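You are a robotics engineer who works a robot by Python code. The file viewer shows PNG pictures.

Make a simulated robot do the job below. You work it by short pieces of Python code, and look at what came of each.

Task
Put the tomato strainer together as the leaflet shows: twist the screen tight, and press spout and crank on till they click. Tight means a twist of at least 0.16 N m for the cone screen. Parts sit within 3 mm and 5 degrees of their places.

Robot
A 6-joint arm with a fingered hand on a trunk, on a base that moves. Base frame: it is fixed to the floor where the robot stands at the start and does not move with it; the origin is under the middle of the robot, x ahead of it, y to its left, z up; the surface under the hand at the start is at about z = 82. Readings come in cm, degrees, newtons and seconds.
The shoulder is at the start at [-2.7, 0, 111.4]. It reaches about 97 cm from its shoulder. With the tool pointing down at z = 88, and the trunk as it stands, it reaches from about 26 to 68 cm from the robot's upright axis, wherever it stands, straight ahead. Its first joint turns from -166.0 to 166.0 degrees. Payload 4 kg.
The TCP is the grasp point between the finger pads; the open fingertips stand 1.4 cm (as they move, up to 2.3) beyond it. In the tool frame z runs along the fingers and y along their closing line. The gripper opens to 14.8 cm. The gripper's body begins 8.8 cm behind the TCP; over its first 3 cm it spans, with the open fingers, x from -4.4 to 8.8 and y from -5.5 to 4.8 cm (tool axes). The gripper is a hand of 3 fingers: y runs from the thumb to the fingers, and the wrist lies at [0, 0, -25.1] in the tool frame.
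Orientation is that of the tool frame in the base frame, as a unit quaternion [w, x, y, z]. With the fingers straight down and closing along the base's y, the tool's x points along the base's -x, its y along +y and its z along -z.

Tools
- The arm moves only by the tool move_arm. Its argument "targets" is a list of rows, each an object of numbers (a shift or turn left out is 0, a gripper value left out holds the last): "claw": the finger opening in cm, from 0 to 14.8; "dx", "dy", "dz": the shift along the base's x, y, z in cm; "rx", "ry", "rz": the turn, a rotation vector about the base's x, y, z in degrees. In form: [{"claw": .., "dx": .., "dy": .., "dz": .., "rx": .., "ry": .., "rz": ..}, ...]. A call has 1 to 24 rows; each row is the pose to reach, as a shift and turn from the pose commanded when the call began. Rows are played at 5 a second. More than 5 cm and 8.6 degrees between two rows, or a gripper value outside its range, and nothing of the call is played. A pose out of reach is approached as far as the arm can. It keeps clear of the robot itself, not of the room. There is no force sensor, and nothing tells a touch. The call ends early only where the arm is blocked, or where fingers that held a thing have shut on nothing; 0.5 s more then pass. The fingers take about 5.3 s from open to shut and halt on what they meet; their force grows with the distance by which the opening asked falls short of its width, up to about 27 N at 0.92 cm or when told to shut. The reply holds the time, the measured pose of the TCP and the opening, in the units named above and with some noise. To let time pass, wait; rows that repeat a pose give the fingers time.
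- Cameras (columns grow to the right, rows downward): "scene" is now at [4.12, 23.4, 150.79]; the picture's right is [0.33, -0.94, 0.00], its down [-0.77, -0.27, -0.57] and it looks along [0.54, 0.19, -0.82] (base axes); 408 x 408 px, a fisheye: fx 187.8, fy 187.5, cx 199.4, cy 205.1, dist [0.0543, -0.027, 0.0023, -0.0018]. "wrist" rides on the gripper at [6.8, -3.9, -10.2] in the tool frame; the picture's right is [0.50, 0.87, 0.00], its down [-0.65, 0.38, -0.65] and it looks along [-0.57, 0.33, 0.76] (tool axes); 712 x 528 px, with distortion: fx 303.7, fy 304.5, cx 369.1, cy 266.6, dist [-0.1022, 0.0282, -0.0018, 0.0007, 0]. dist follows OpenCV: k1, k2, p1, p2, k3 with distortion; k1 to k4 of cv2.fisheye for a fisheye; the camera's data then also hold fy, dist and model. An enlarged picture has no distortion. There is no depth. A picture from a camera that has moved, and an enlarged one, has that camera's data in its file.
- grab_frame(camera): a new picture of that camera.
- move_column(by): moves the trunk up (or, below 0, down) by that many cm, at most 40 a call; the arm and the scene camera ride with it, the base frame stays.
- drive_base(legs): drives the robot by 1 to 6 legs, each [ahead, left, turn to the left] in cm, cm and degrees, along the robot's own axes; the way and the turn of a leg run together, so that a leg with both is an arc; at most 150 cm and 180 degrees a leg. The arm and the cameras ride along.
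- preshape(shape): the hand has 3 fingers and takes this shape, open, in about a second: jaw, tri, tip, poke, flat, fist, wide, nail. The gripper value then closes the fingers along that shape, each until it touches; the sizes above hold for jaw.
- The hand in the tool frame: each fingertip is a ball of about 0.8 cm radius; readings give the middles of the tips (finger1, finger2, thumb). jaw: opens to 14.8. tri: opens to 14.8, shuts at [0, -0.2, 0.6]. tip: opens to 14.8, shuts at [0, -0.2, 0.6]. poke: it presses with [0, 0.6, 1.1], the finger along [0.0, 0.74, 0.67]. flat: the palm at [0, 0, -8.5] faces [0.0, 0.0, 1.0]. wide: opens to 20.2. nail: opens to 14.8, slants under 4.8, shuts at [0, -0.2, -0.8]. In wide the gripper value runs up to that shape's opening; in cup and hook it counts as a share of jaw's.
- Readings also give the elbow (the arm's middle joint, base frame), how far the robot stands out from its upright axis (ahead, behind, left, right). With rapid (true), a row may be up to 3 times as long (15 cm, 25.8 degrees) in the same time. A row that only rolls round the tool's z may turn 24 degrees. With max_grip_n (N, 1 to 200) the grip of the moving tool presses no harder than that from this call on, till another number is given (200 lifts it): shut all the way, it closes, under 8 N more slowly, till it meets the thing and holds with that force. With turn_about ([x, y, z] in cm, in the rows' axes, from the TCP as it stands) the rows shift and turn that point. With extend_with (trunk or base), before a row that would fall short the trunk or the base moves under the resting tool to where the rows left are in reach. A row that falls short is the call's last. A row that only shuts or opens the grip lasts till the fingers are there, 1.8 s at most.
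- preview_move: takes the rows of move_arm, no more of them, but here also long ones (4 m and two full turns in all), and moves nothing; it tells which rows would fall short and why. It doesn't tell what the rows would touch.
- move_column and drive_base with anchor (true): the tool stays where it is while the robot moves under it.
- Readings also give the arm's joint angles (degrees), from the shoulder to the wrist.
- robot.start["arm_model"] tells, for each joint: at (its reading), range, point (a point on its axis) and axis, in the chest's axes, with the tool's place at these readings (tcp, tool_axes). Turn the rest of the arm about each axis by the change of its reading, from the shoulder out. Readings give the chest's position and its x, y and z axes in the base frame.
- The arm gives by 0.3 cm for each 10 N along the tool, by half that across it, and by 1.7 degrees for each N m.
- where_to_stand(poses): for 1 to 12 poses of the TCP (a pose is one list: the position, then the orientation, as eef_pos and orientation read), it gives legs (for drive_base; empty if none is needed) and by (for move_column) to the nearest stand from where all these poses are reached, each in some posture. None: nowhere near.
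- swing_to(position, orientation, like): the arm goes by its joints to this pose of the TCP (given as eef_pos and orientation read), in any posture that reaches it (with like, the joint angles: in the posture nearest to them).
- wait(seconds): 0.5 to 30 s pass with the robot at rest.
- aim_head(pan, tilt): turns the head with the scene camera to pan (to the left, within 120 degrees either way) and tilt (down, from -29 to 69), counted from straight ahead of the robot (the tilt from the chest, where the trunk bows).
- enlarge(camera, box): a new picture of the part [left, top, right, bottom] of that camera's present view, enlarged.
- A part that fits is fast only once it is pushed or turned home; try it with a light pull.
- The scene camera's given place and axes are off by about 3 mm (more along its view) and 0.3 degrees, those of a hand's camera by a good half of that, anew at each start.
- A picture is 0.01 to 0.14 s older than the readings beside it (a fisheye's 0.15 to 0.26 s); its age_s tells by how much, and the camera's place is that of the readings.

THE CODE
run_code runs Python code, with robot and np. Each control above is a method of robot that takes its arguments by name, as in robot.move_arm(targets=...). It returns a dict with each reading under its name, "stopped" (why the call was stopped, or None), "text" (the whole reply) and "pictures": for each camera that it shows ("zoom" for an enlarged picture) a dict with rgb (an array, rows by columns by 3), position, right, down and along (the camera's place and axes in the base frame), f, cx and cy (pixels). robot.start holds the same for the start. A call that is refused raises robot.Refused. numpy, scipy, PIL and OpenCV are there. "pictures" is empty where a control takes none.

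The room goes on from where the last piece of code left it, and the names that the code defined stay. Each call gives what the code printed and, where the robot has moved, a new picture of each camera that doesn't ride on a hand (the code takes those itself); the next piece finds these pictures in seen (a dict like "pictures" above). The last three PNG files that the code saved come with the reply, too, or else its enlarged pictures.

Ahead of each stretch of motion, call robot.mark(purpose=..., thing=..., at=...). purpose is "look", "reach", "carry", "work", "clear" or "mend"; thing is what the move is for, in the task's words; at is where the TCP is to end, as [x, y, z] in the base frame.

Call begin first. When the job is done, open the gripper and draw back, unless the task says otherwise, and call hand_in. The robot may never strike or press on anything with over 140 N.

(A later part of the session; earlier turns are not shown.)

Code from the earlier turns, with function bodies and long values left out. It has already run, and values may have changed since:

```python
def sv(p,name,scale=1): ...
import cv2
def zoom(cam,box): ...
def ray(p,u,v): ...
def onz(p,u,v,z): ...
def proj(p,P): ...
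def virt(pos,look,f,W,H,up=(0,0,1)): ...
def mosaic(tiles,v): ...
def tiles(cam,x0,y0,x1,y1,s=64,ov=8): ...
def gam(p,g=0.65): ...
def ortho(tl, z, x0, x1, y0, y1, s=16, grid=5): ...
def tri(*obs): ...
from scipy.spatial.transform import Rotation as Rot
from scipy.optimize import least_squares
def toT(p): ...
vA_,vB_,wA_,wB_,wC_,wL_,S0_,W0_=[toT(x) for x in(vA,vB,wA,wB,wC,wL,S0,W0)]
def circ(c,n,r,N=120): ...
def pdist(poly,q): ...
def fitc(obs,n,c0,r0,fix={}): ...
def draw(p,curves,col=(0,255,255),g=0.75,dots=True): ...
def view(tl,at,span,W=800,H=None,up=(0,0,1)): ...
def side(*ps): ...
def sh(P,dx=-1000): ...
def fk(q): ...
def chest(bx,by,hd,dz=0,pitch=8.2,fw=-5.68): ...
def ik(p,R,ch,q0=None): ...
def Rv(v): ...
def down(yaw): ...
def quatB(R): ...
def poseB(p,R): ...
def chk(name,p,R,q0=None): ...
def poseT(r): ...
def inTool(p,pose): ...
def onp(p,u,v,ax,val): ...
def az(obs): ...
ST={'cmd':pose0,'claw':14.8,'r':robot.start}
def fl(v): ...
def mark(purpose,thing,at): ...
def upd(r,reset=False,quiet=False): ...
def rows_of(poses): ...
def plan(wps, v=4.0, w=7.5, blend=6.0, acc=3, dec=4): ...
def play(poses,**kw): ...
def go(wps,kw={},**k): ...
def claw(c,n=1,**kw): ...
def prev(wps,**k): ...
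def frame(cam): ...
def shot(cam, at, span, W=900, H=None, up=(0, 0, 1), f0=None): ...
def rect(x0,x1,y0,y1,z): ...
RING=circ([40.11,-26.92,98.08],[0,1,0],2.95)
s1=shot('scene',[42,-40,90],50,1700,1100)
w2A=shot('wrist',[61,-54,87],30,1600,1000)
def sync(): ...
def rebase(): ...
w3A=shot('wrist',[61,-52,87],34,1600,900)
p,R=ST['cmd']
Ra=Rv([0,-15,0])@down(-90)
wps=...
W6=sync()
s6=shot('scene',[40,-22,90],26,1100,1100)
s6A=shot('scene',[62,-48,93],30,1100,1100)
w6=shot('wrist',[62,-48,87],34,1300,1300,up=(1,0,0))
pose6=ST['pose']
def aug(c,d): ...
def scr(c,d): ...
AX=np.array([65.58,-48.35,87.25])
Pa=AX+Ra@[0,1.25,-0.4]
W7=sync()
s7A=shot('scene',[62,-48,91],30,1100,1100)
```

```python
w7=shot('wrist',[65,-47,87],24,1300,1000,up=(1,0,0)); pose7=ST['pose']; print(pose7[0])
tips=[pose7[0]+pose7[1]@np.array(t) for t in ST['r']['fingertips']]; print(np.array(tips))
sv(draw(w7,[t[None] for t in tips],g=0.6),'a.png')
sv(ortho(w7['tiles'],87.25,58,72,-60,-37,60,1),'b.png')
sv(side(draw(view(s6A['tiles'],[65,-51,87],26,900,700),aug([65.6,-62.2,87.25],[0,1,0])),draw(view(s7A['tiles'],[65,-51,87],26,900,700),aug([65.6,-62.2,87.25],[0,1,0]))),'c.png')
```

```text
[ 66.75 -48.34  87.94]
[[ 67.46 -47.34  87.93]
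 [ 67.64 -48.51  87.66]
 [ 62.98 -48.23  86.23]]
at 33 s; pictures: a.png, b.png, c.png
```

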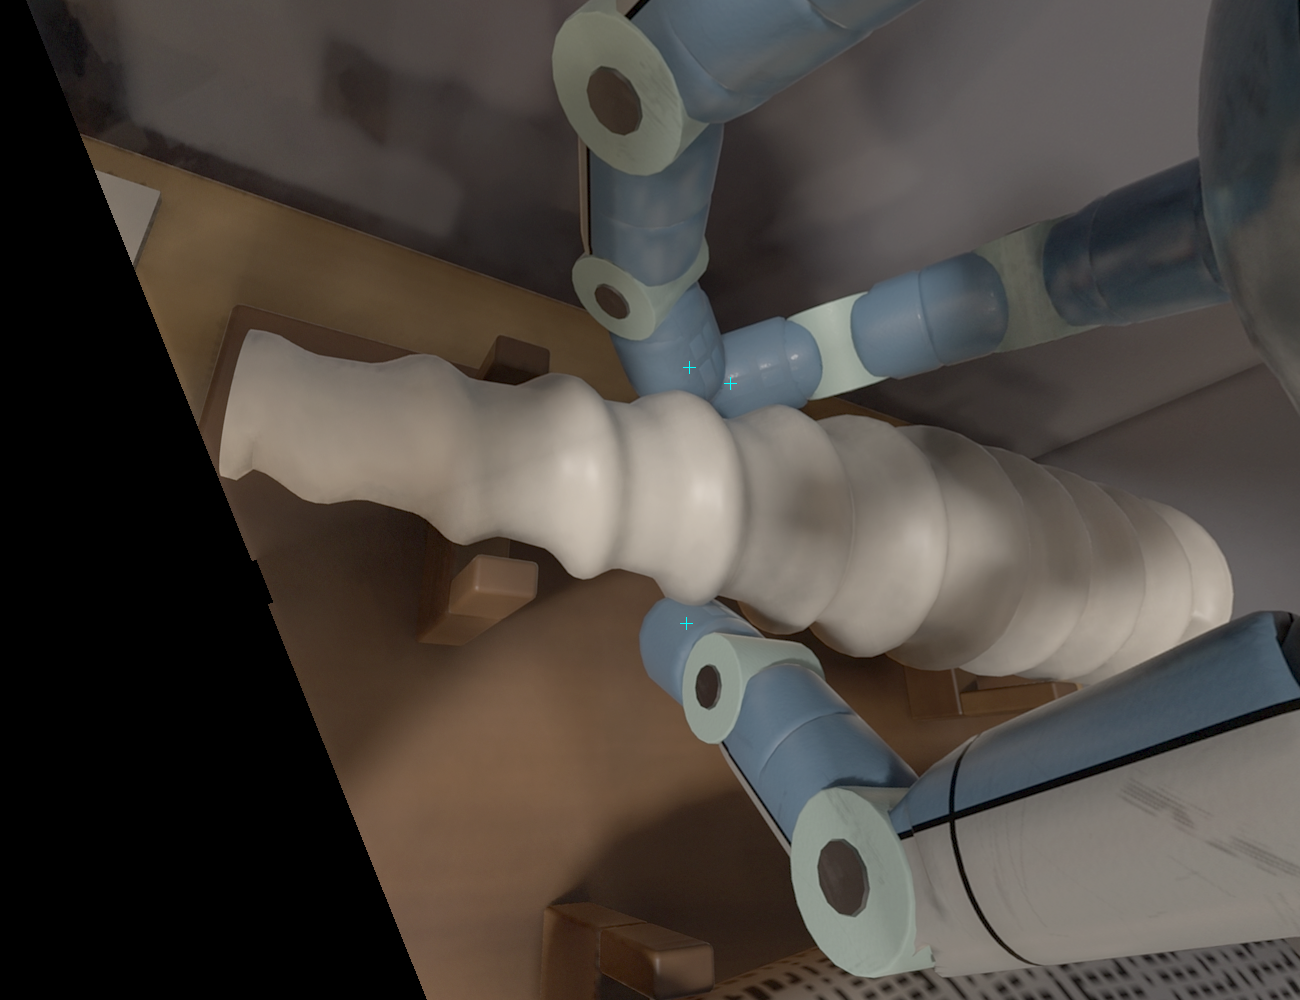

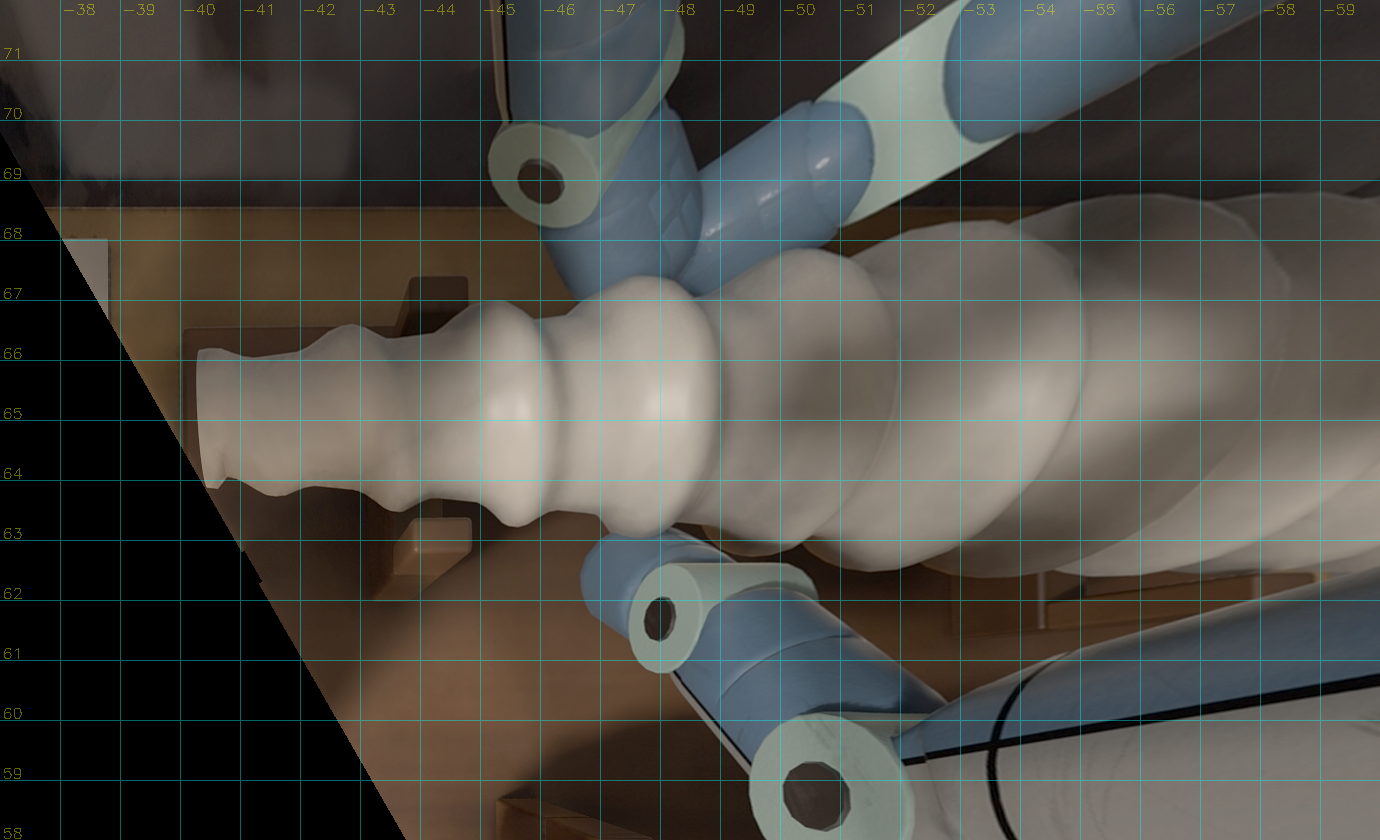

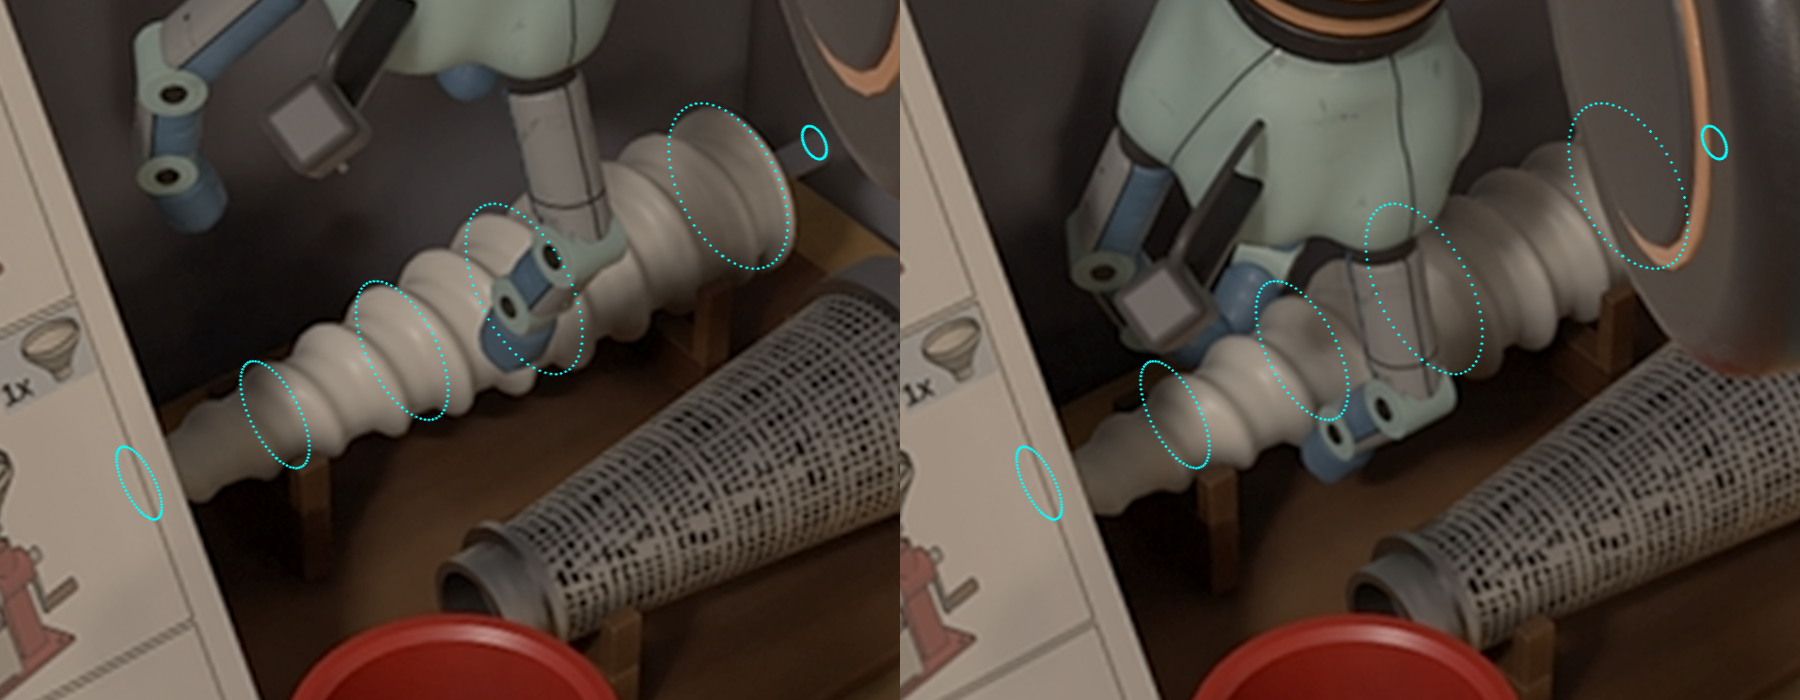

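```python
p,R=ST['cmd']
mark('carry','auger',p+[-0.2,0,2.5])
go([(p+[-0.1,0,2.5],R)],v=0.8,acc=2,dec=2)
W8=sync(); sv(side(gam(W7),gam(W8)),'a.png',1.3)
s8A=shot('scene',[65,-51,89],26,1000,800); sv(draw(s8A,aug([65.2,-61.9,89.75],[0,1,0])),'b.png')
```

```text
5 rows
t 34.0 stopped None | p [ 66.46 -48.29  90.46] err [-0.12  0.06  0.  ] rot err [-0.13 -0.13  0.09] | w 4.05 tips [[0.98, 0.52, 0.11], [-0.24, 0.71, 0.55], [0.04, -4.37, 0.59]] | q [24.2, 51.8, 0.0, 58.0, 12.3, 49.2, -30.5] base [19.05, -10.31, 57.4] chest [16.03, -15.09, 111.76]
at 34 s; pictures: scene, a.png, b.png
```

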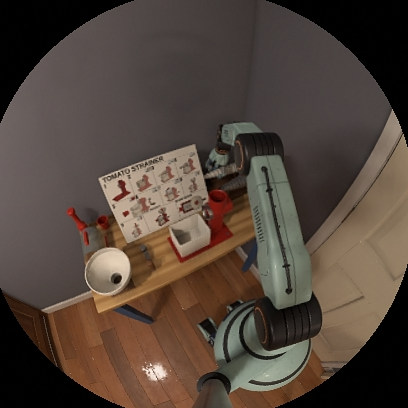

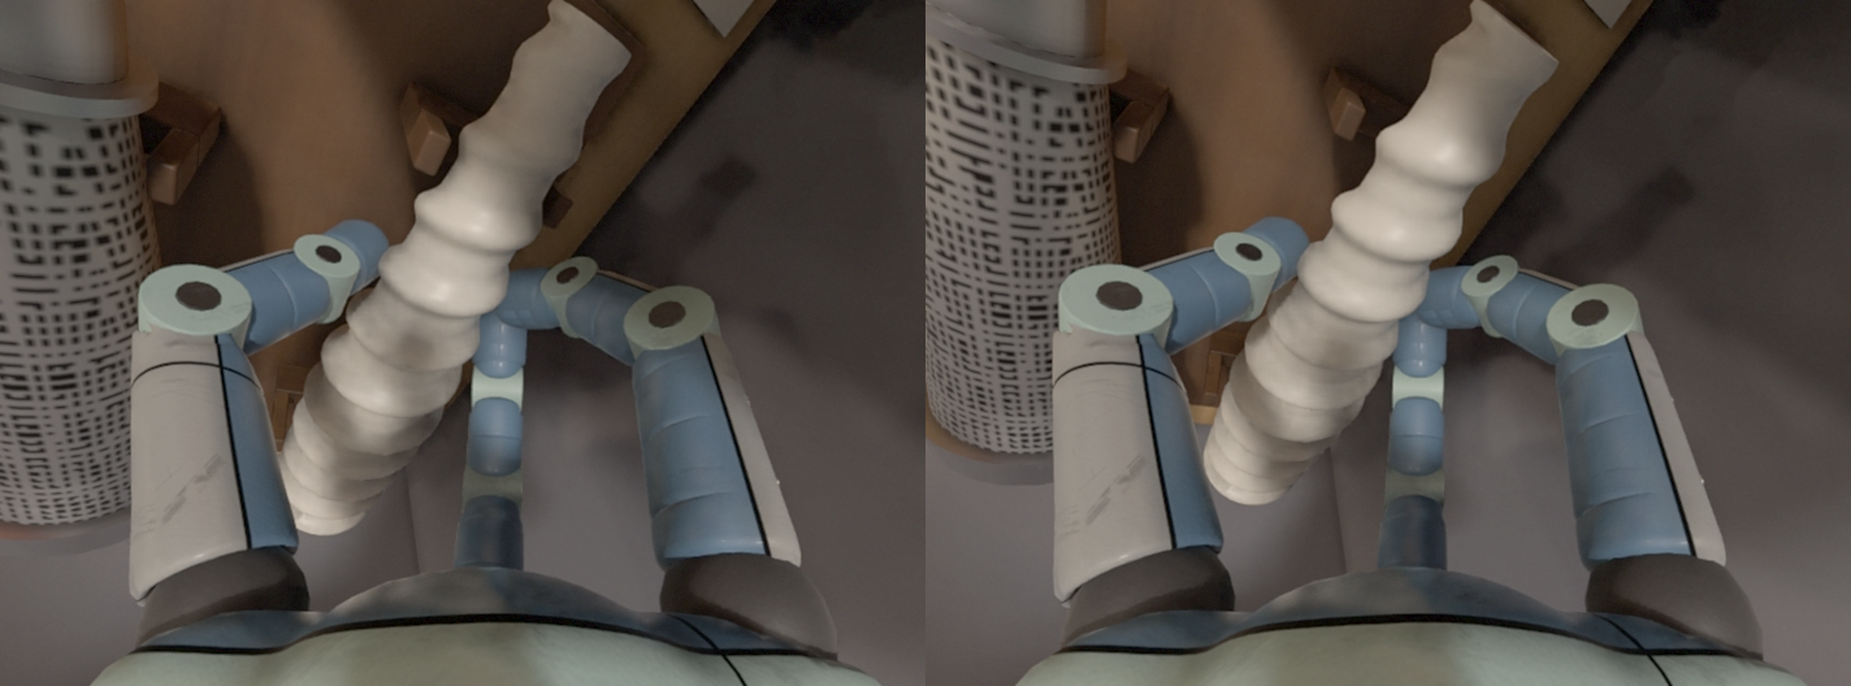

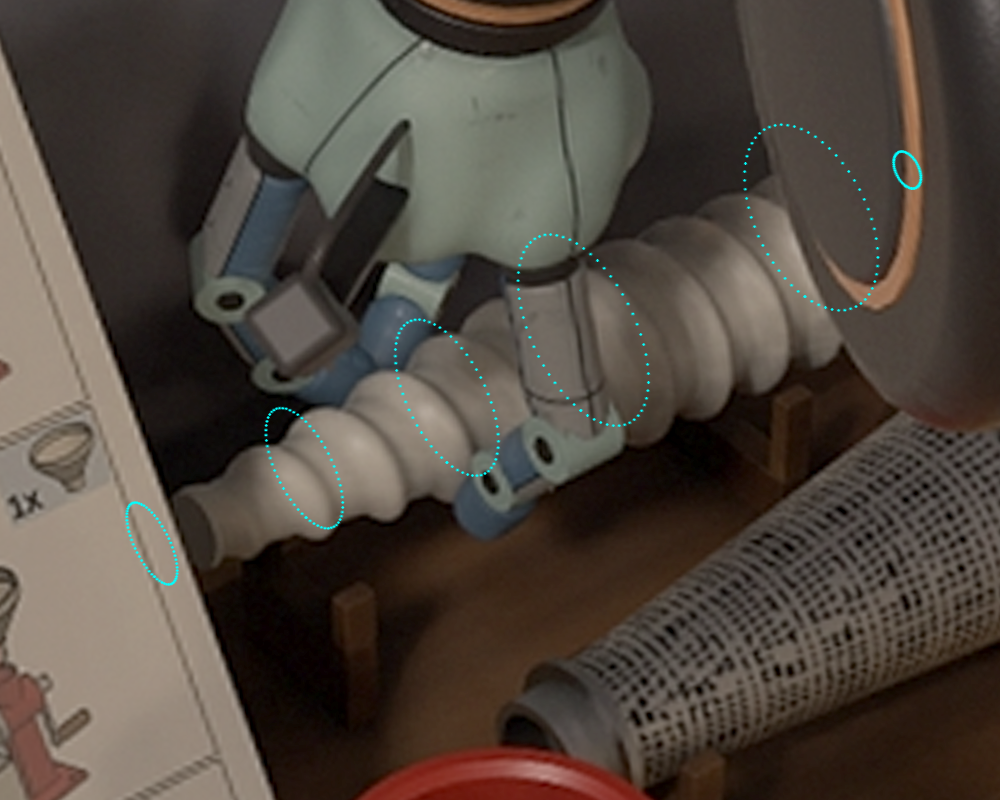

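```python
w8=shot('wrist',[65,-47,89.5],24,1300,1000,up=(1,0,0)); pose8=ST['pose']; sv(gam(w8,0.6),'a.png')
def rprof_a(s): return np.interp(s,[0,8.3,21.7],[2.72,2.72,1.12])
def fitaxis(sil,rims,c0,d0,prof,prior=None):
    # sil: [(pic,pts)] rays tangent to the envelope; rims: [(pic,s,r,pts)] points on circles
    d0=np.array(d0,float); d0/=np.linalg.norm(d0); a=np.cross(d0,[1,0,0] if abs(d0[0])<.9 else [0,1,0]); a/=np.linalg.norm(a); b=np.cross(d0,a)
    def get(x):
        d=d0+a*x[3]/10+b*x[4]/10; return np.array(c0)+x[:3],d/np.linalg.norm(d)
    RS=[(ray(p,*q),p.get('wt',1)) for p,P in sil for q in P]
    def f(x):
        c,d=get(x); out=[]
        for (o,e),wt in RS:
            w0=o-c; be=e@d; t0=(be*(w0@d)-w0@e)/(1-be*be); t=t0+np.linspace(-4,4,401); X=w0+t[:,None]*e; s=X@d
            out.append(wt*(np.linalg.norm(X-s[:,None]*d,axis=1)-prof(s)).min())
        for p,s,r,P in rims:
            C=circ(c+d*s,d,r,240); pl=proj(p,C); k=np.linalg.norm(c+d*s-p['position'])/p['f']
            out+=[p.get('wt',1)*k*pdist(pl,np.array(q,float)) for q in P]
        return np.r_[out,1e-3*x]
    s=least_squares(f,np.zeros(5)+1e-3,diff_step=None,loss='soft_l1',f_scale=0.05); c,d=get(s.x)
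    print('c',c,'d',np.round(d,4).tolist(),'res',np.round(s.fun[:-5],2)); return c,d
print('before, on stand')
fitaxis([(w6,[(460,428),(548,432),(632,436),(708,441),(778,445),(842,449),(905,461),(408,526),(496,549),(577,570),(650,589),(722,607),(785,624),(842,635),(903,640)]),(w2A,[(900,232),(1000,234),(1107,236),(1210,238),(742,486),(838,490)]),(w3A,[(445,292),(1068,249),(1158,251)])],[(w2A,0,2.72,[(1233,262),(1238,320),(1237,400)]),(w6,21.7,1.12,[(355,424),(350,505)])],[65.5,-62.2,87.25],[0,1,0],rprof_a)
```

```text
before, on stand
c [ 65.52 -62.33  87.31] d [0.0155, 0.9998, -0.0154] res [-0.1  -0.06 -0.02 -0.02 -0.    0.01 -0.04 -0.07 -0.04 -0.02 -0.    0.    0.04  0.01 -0.03  0.05  0.03  0.01 -0.   -0.05 -0.17 -0.   -0.08 -0.09 -0.   -0.01
 -0.01 -0.01  0.01]
at 34 s; pictures: a.png
```

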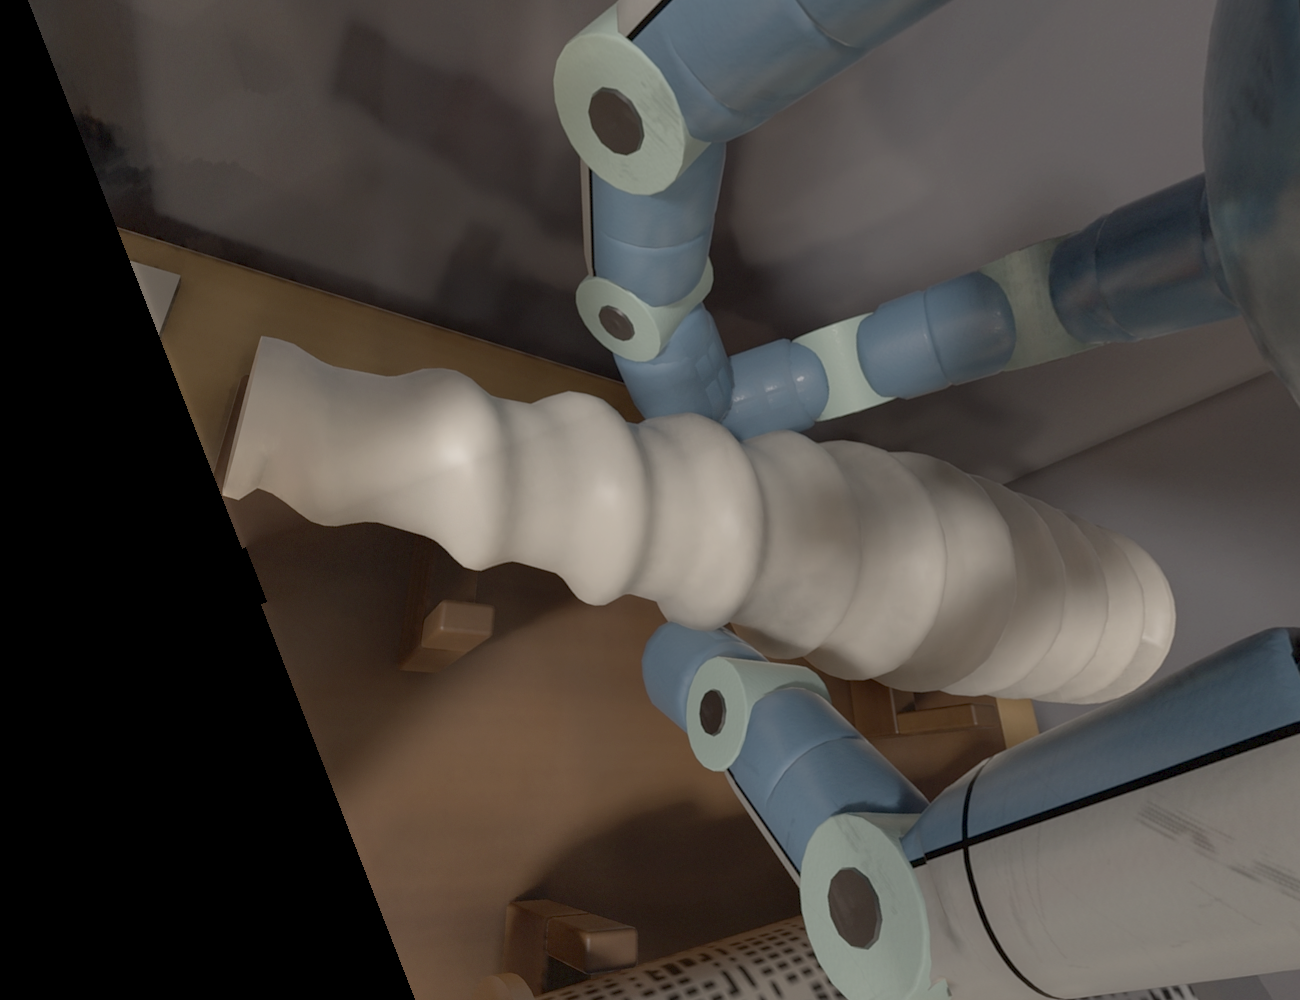

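```python
def rprof_a(s): return np.interp(s,[0,8.6,21.7],[2.71,2.71,1.03])
A7=fitaxis([(w7,[(432,356),(572,374),(690,392),(790,406),(870,416),(928,428),(322,503),(462,545),(582,578),(700,605),(785,633),(860,657),(935,670),(1000,674),(1050,678)])],[(w7,0,2.71,[(1195,518),(1222,550),(1233,590),(1228,620)]),(w7,21.7,1.03,[(244,335),(229,390),(220,460)])],[65.2,-62,87.25],[0,1,0],rprof_a)
s8A['wt']=0.5
A8=fitaxis([(w8,[(450,369),(585,393),(695,414),(793,432),(862,442),(920,454),(322,525),(474,570),(594,605),(700,630),(785,657),(860,678),(920,690),(985,695),(1040,699),(1085,703)])],[(w8,0,2.71,[(1135,543),(1162,570),(1176,612),(1165,655)]),(w8,21.7,1.03,[(260,340),(242,415),(223,493)])],[65.2,-62,88.5],[0,1,0.08],rprof_a)
def toTool(A,pose): return pose[1].T@(A[0]-pose[0]),pose[1].T@A[1]
print(toTool(A7,pose7),toTool(A8,pose8))
def aug(c,d):
    c=np.array(c,float); d=np.array(d,float); d/=np.linalg.norm(d)
    return [circ(c+d*s,d,r) for s,r in[(0,2.71),(8.6,2.71),(13,2.15),(17,1.63),(21.7,1.03),(-3.6,.55)]]
sv(draw(s8A,aug(*A8)),'b.png')
```

```text
c [ 65.31 -62.    87.26] d [-0.0124, 0.9999, -0.0081] res [-0.02  0.01 -0.01 -0.01  0.01 -0.07 -0.03  0.01  0.   -0.11 -0.03  0.03  0.03 -0.01 -0.03 -0.    0.    0.02 -0.01  0.04  0.13  0.06]
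c [ 65.25 -62.12  88.05] d [-0.0415, 0.9924, 0.116] res [ 0.    0.01 -0.01 -0.02  0.03 -0.01  0.02  0.03  0.03 -0.07 -0.04 -0.06 -0.   -0.   -0.01  0.   -0.07 -0.01  0.04 -0.    0.01 -0.01  0.01]
(array([-13.66,  -1.61,   0.34]), array([ 1.  , -0.01,  0.  ])) (array([-13.73,  -1.84,   2.04]), array([ 0.99, -0.01, -0.12]))
at 34 s; pictures: b.png
```

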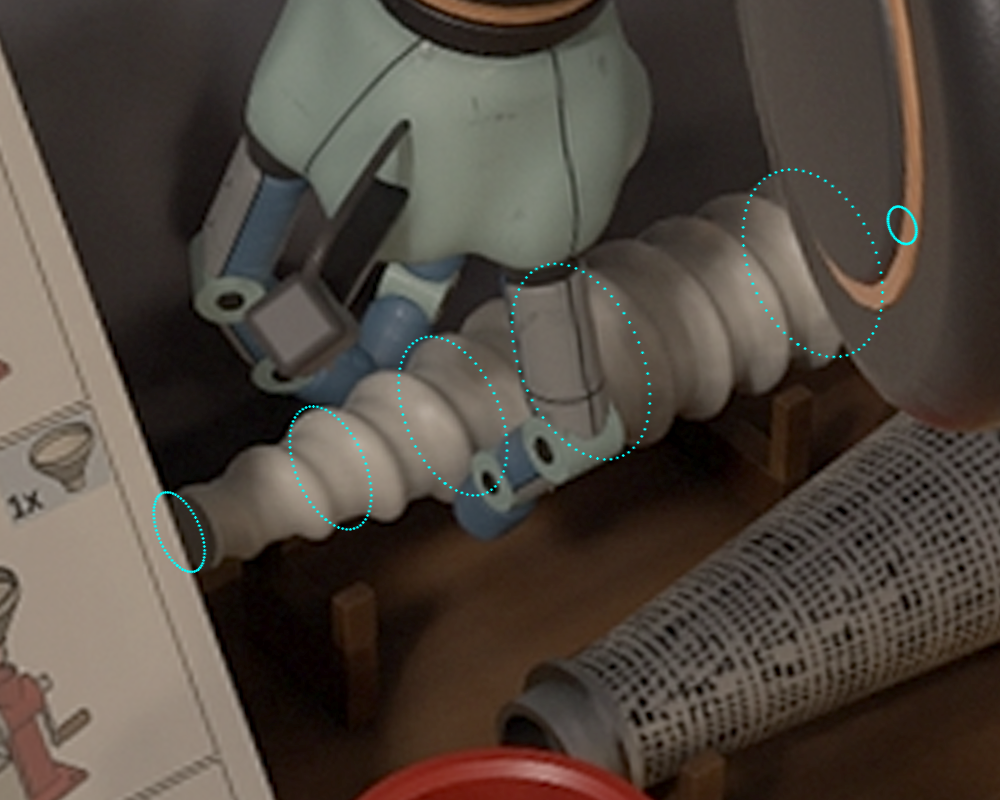

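```python
p,R=ST['cmd']
mark('carry','auger',p+[-0.3,0,4])
ps=plan([(p+[-0.3,0,4],R,0.)],v=0.8,acc=2,dec=2); play(ps,max_grip_n=200)
W9=sync(); sv(side(gam(W8),gam(W9)),'a.png',1.3)
def blendpic(a,b):
    g=lambda p:cv2.cvtColor(gam(p)['rgb'],cv2.COLOR_RGB2GRAY); return {'rgb':np.dstack([g(a),g(b),g(b)])}
sv(blendpic(W8,W9),'b.png',2)
```

```text
t 35.9 stopped None | p [ 66.13 -48.3   94.52] err [-0.15  0.05  0.06] rot err [-0.13 -0.13  0.09] | w 4.05 tips [[1.05, 0.36, 0.17], [-0.15, 0.65, 0.58], [0.01, -4.34, 0.52]] | q [24.6, 48.4, 0.0, 58.0, 11.9, 52.6, -30.0] base [19.05, -10.31, 57.4] chest [16.03, -15.09, 111.76]
at 36 s; pictures: scene, a.png, b.png
```

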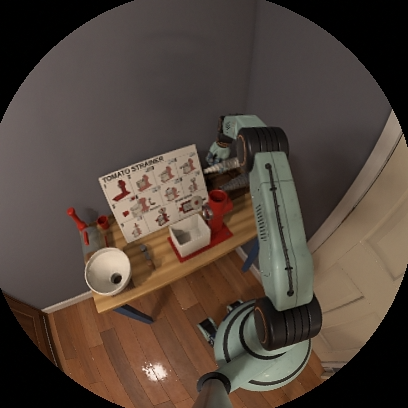

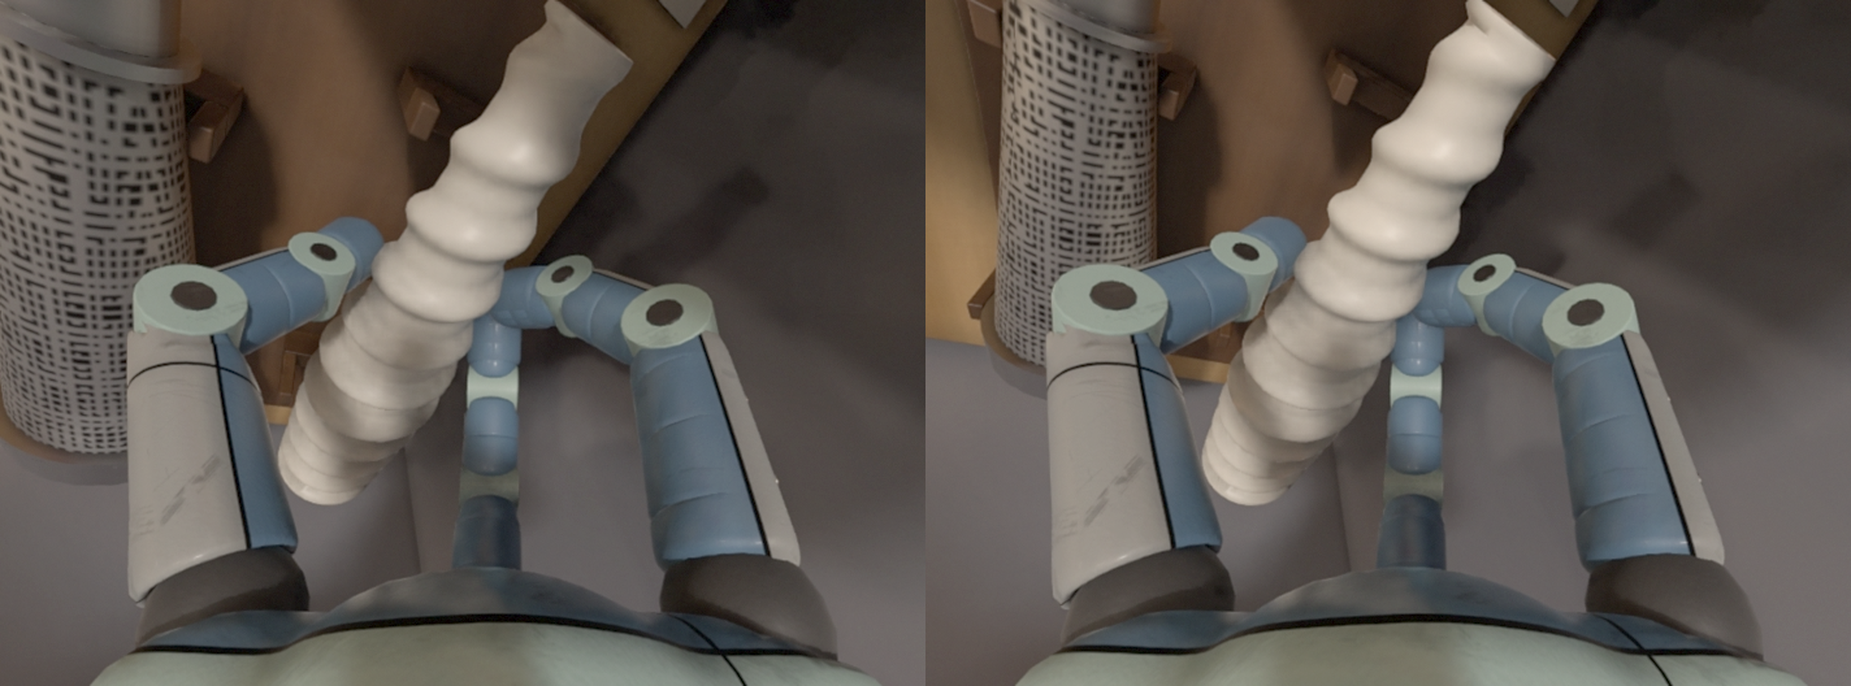

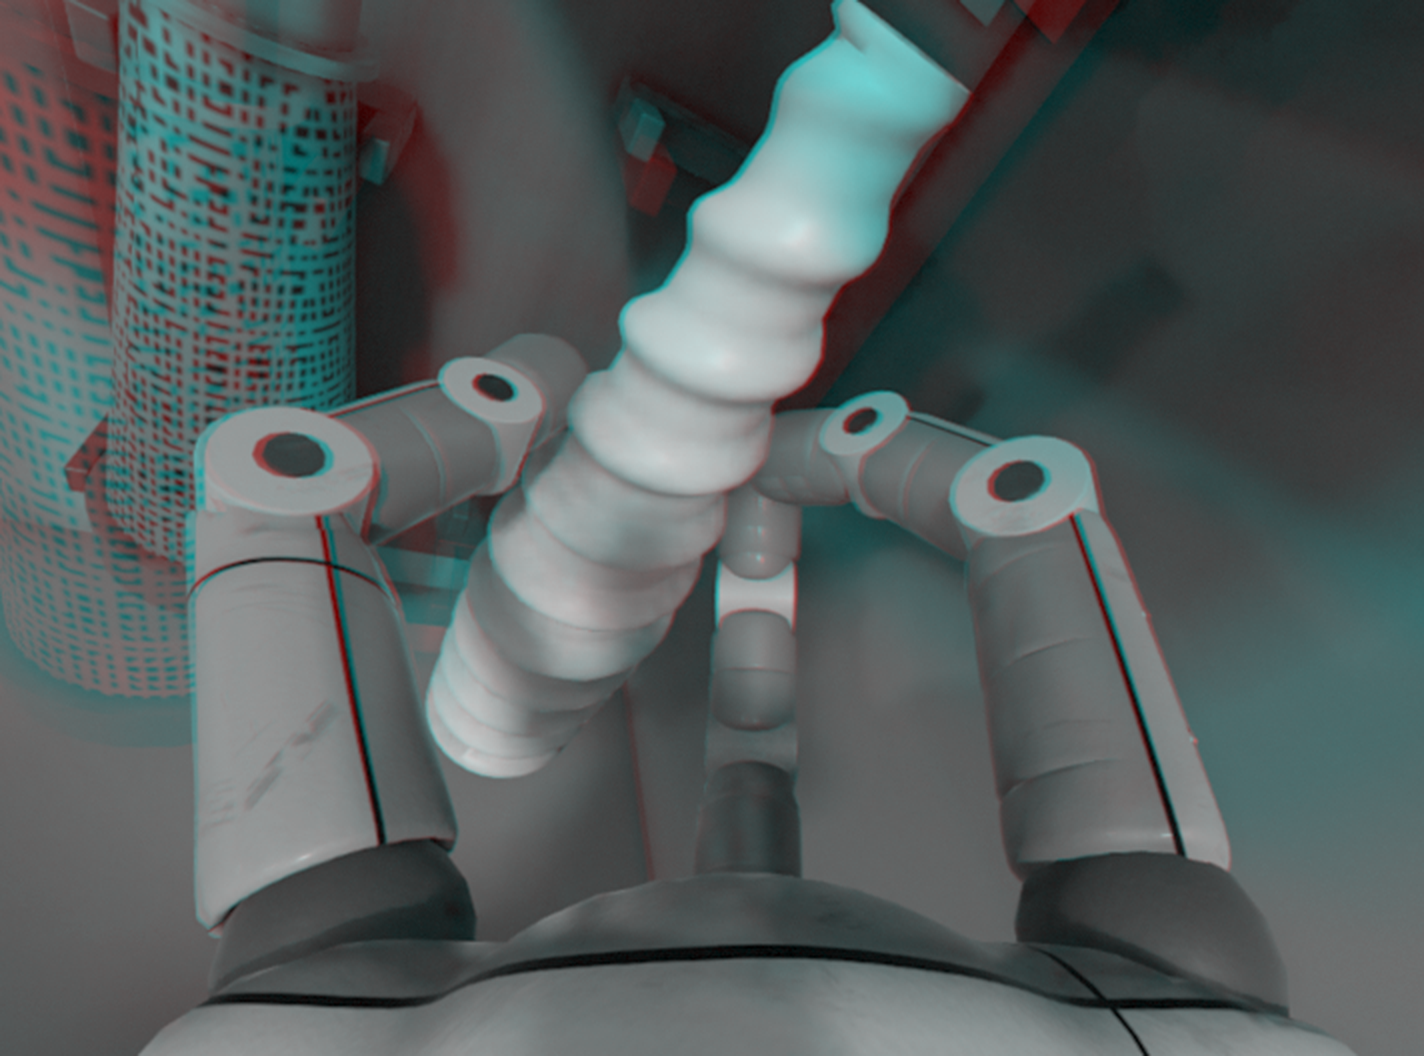

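```python
def align(a,b):
    a=np.array(a,float)/np.linalg.norm(a); b=np.array(b,float)/np.linalg.norm(b); n=np.cross(a,b); s=np.linalg.norm(n)
    return np.eye(3) if s<1e-9 else Rot.from_rotvec(n/s*np.arctan2(s,a@b)).as_matrix()
ca,da=toTool(A8,pose8); ca=ca+[0,-0.04,0]
R=ST['cmd'][1]; Ri=align(R@da,[0,1,0])@R
Pi=np.array([40.13,-22.0,98.08])-Ri@ca; print(Pi)
p=ST['cmd'][0]
wps=[([61,-49.6,104],None),([50,-46,110],Ri),([47,Pi[1]+0.5,109],Ri),(Pi+[0.5,0.5,3],Ri),(Pi,Ri)]
prev(wps,v=3.6,acc=4,dec=5)
mark('carry','auger',Pi)
go(wps,v=3.7,acc=4,dec=5,blend=8)
W10=sync(); pose10=ST['pose']
Ae=(pose10[0]+pose10[1]@ca,pose10[1]@da); print(Ae)
w10=shot('wrist',[40,-8,98],24,1400,1000,up=(1,0,0)); sv(draw(w10,aug(*Ae)+[RING],g=0.7),'a.png')
w10b=shot('wrist',[40,-25,98],13,1000,1000); s10=shot('scene',[40,-17,98],34,1700,1000)
sv(draw(w10b,aug(*Ae)+[RING]),'b.png'); sv(draw(s10,aug(*Ae)+[RING]),'c.png')
```

```text
[41.96 -8.14 98.91]
24 rows
every row is in reach
fingertips at the last pose, as now bent (base frame): [[28.9, 31.8, 98.8], [30.1, 31.3, 98.6], [27.3, 27.4, 97.3]]
23 rows
t 41.7 stopped None | p [42.02 -8.26 99.  ] err [ 0.06 -0.12  0.09] rot err [-0.11 -0.04  0.07] | w 4.04 tips [[1.03, 0.43, 0.04], [-0.19, 0.47, 0.46], [0.01, -4.34, 0.52]] | q [-25.3, 9.2, 0.0, 121.5, -29.6, 34.9, 49.6] base [19.05, -10.31, 57.4] chest [16.02, -15.08, 111.76]
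(array([ 40.25, -22.22,  98.2 ]), array([-0.,  1., -0.]))
at 42 s; pictures: scene, a.png, b.png, c.png
```

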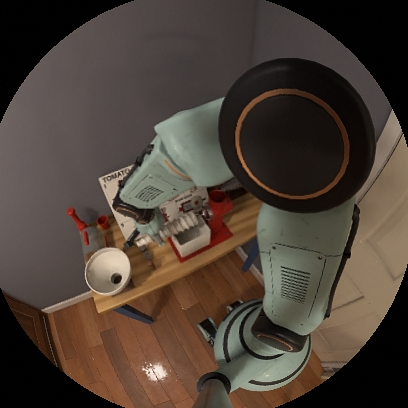

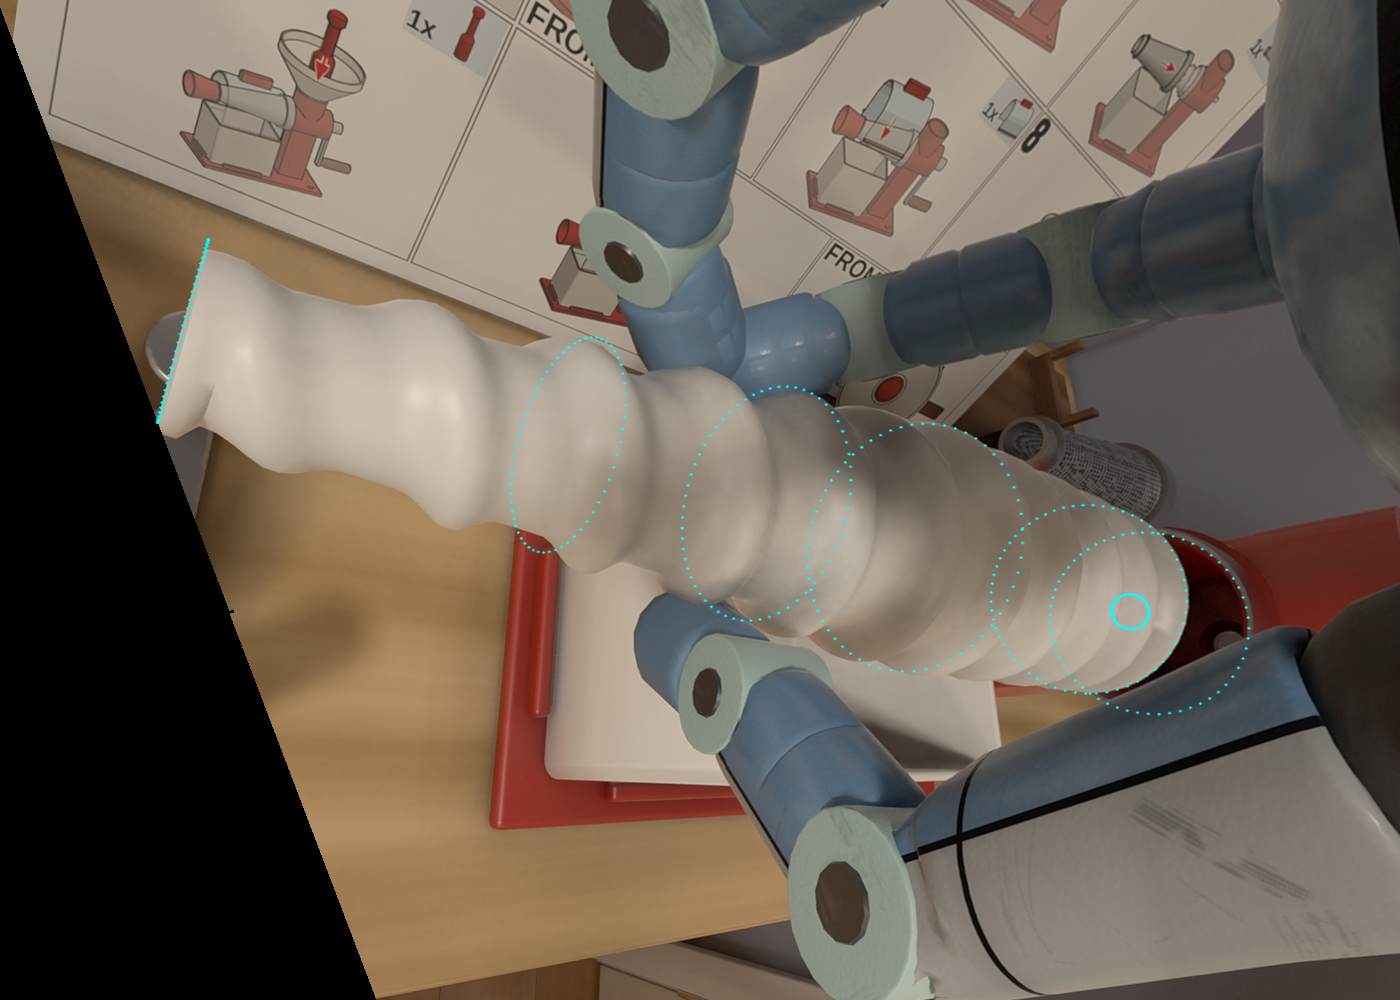

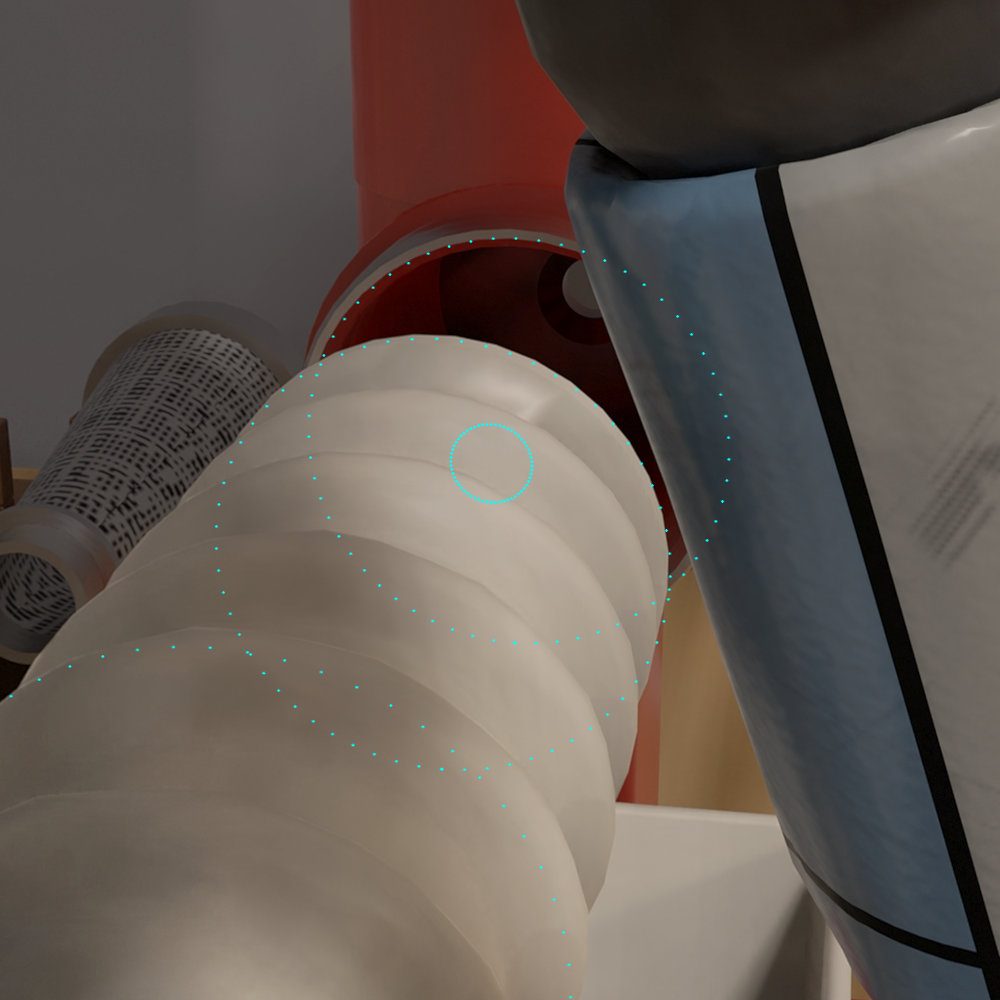

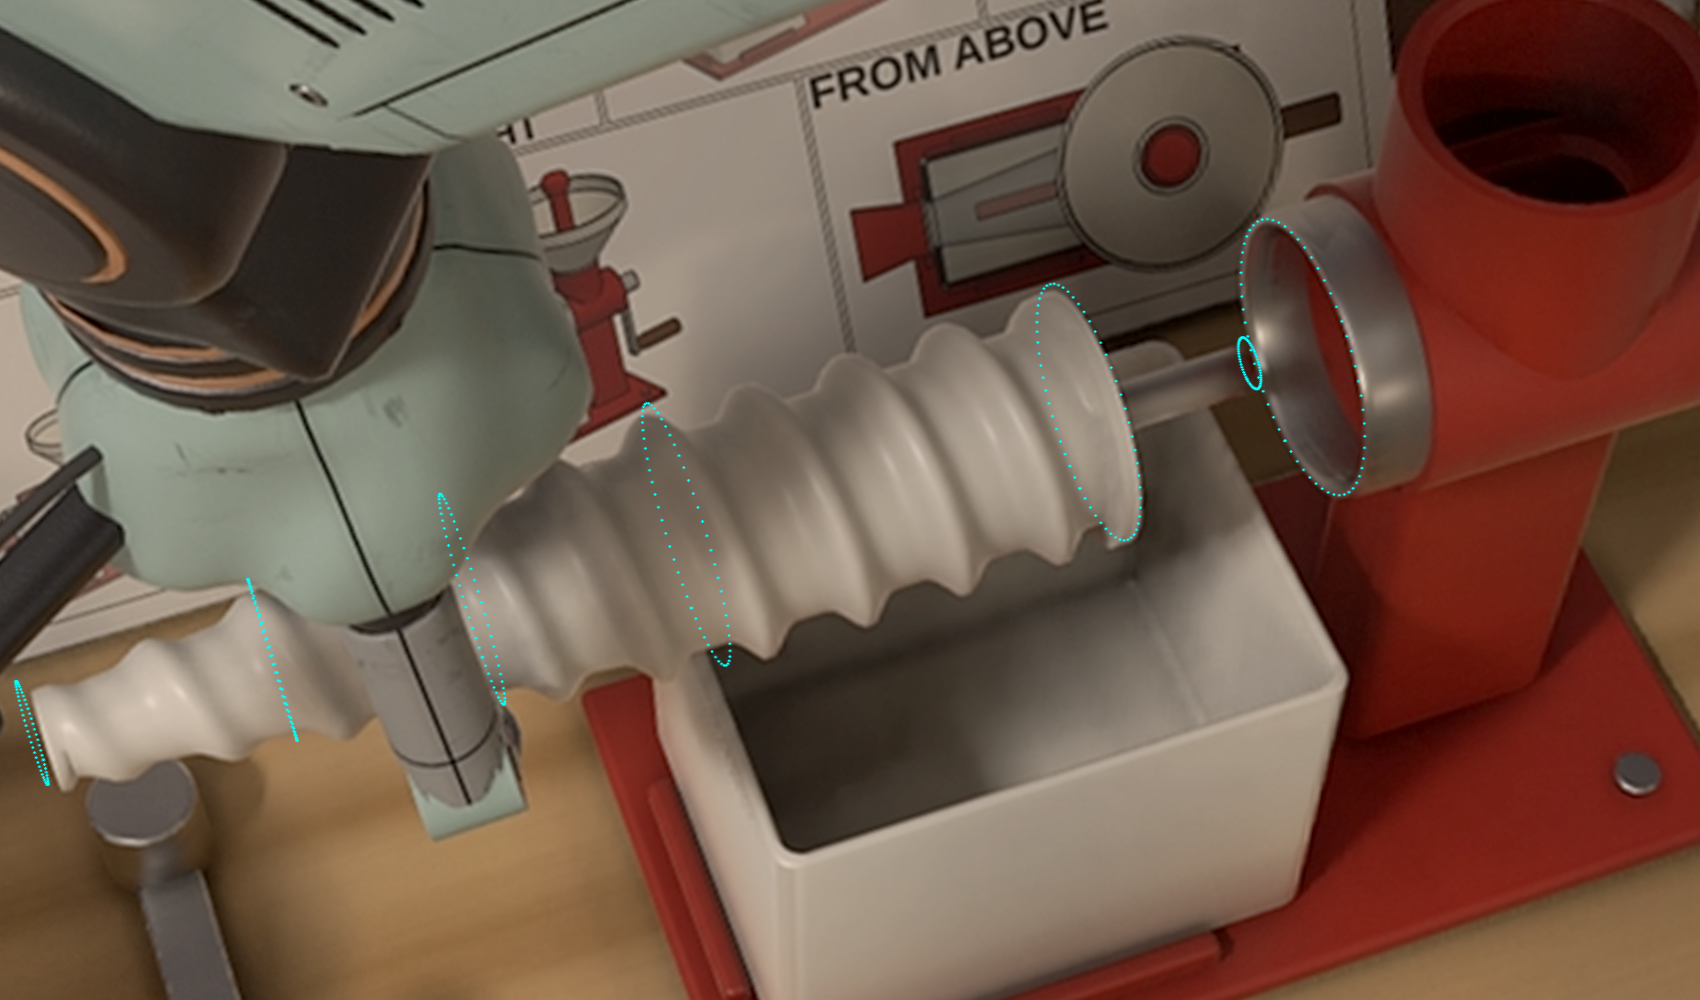

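```python
A10=fitaxis([(w10,[(420,300),(575,337),(708,368),(810,393),(880,408),(945,426),(285,473),(452,528),(585,572),(705,604),(800,636),(870,662),(925,672),(985,681),(1040,686),(1085,692)]),(s10,[(150,640),(552,460),(648,408),(748,383),(850,352),(945,323),(125,782),(238,761),(348,737),(562,700),(668,683),(768,660),(868,627),(966,596),(1062,565)])],[(w10b,0,2.71,[(345,345),(415,335),(490,344),(560,373),(620,425),(658,490),(669,560)]),(s10,0,2.71,[(1055,286),(1085,320),(1115,385),(1137,465),(1138,525)])],Ae[0],Ae[1],rprof_a)
rg=fitc([(w10b,[(313,356),(345,305),(400,255),(450,235),(510,229),(575,241),(688,570)]),(s10,[(1265,217),(1243,250),(1247,320),(1275,410),(1315,480),(1342,497),(1365,455),(1358,375),(1330,290),(1295,232)])],[0,1,0],[40.1,-26.9,98.1],3.0); print(rg)
hole=fitc([(w10b,[(538,292),(545,268),(560,252),(545,322),(565,340),(595,346)])],[0,1,0],[40.1,-35,98.1],1.0,{2:rg[0][2]}); print('rear hole',hole)
bk=fitc([(s1,[(805,378),(840,405),(872,445),(895,495),(900,530),(890,555)]),(wA_,[(1192,520),(1195,570),(1188,625),(1168,675),(1145,696)]),(vB_,[(850,485),(875,515),(890,545),(888,575)])],[0,1,0],[40.1,-36,98.1],3.3,{0:40.13,2:98.08}); print('back',bk)
print(ST['cmd'][0],ST['pose'][0])
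```

```text
c [ 40.21 -22.25  98.24] d [0.0111, 0.999, -0.0431] res [ 0.1   0.1   0.11  0.1   0.13  0.09  0.05  0.04  0.03 -0.11 -0.12 -0.08 -0.04 -0.01 -0.06 -0.06 -0.1  -0.16 -0.   -0.12 -0.12 -0.13  0.03  0.03 -0.04  0.01
  0.06  0.08  0.07  0.08  0.08  0.07  0.02  0.01  0.02  0.02  0.   -0.05 -0.04 -0.01  0.02  0.03 -0.02]
(array([ 40.13, -26.94,  98.14,   3.01]), 1.9405635291141878)
rear hole (array([ 40.16, -35.37,  98.14,   0.93]), 0.4154764628101737)
back (array([ 40.13, -36.65,  98.08,   3.3 ]), 3.072439252146484)
[41.96 -8.14 98.91] [42.05 -8.35 98.97]
at 42 s; pictures: none, as the robot has not moved
```

```python
RC=np.array([40.13,-26.93,98.12]); RING=circ(RC,[0,1,0],3.0)
p,R=ST['cmd']
mark('carry','auger',p+[-0.08,-13.0,-0.05])
go([(p+[-0.08,-4.3,-0.05],R)],v=1.2,acc=2,dec=3)
W11=sync(); pose11=ST['pose']; Ae=(pose11[0]+pose11[1]@ca,pose11[1]@da); print(Ae)
w11b=shot('wrist',[40,-26,98],10,900,900); s11=shot('scene',[40,-26,98],10,900,900)
sv(side(draw(w11b,aug(*Ae)[:1]+[RING]),draw(s11,aug(*Ae)[:1]+[RING])),'a.png')
```

```text
6 rows
t 43.1 stopped None | p [ 41.87 -12.48  98.89] err [-0.02 -0.04  0.03] rot err [-0.08 -0.15  0.08] | w 4.04 tips [[1.03, 0.43, 0.04], [-0.19, 0.47, 0.46], [0.01, -4.34, 0.52]] | q [-19.5, 6.7, 0.0, 124.8, -28.1, 32.0, 43.3] base [19.05, -10.31, 57.4] chest [16.02, -15.1, 111.75]
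(array([ 39.98, -26.27,  98.15]), array([-0.,  1., -0.]))
at 43 s; pictures: scene, a.png
```

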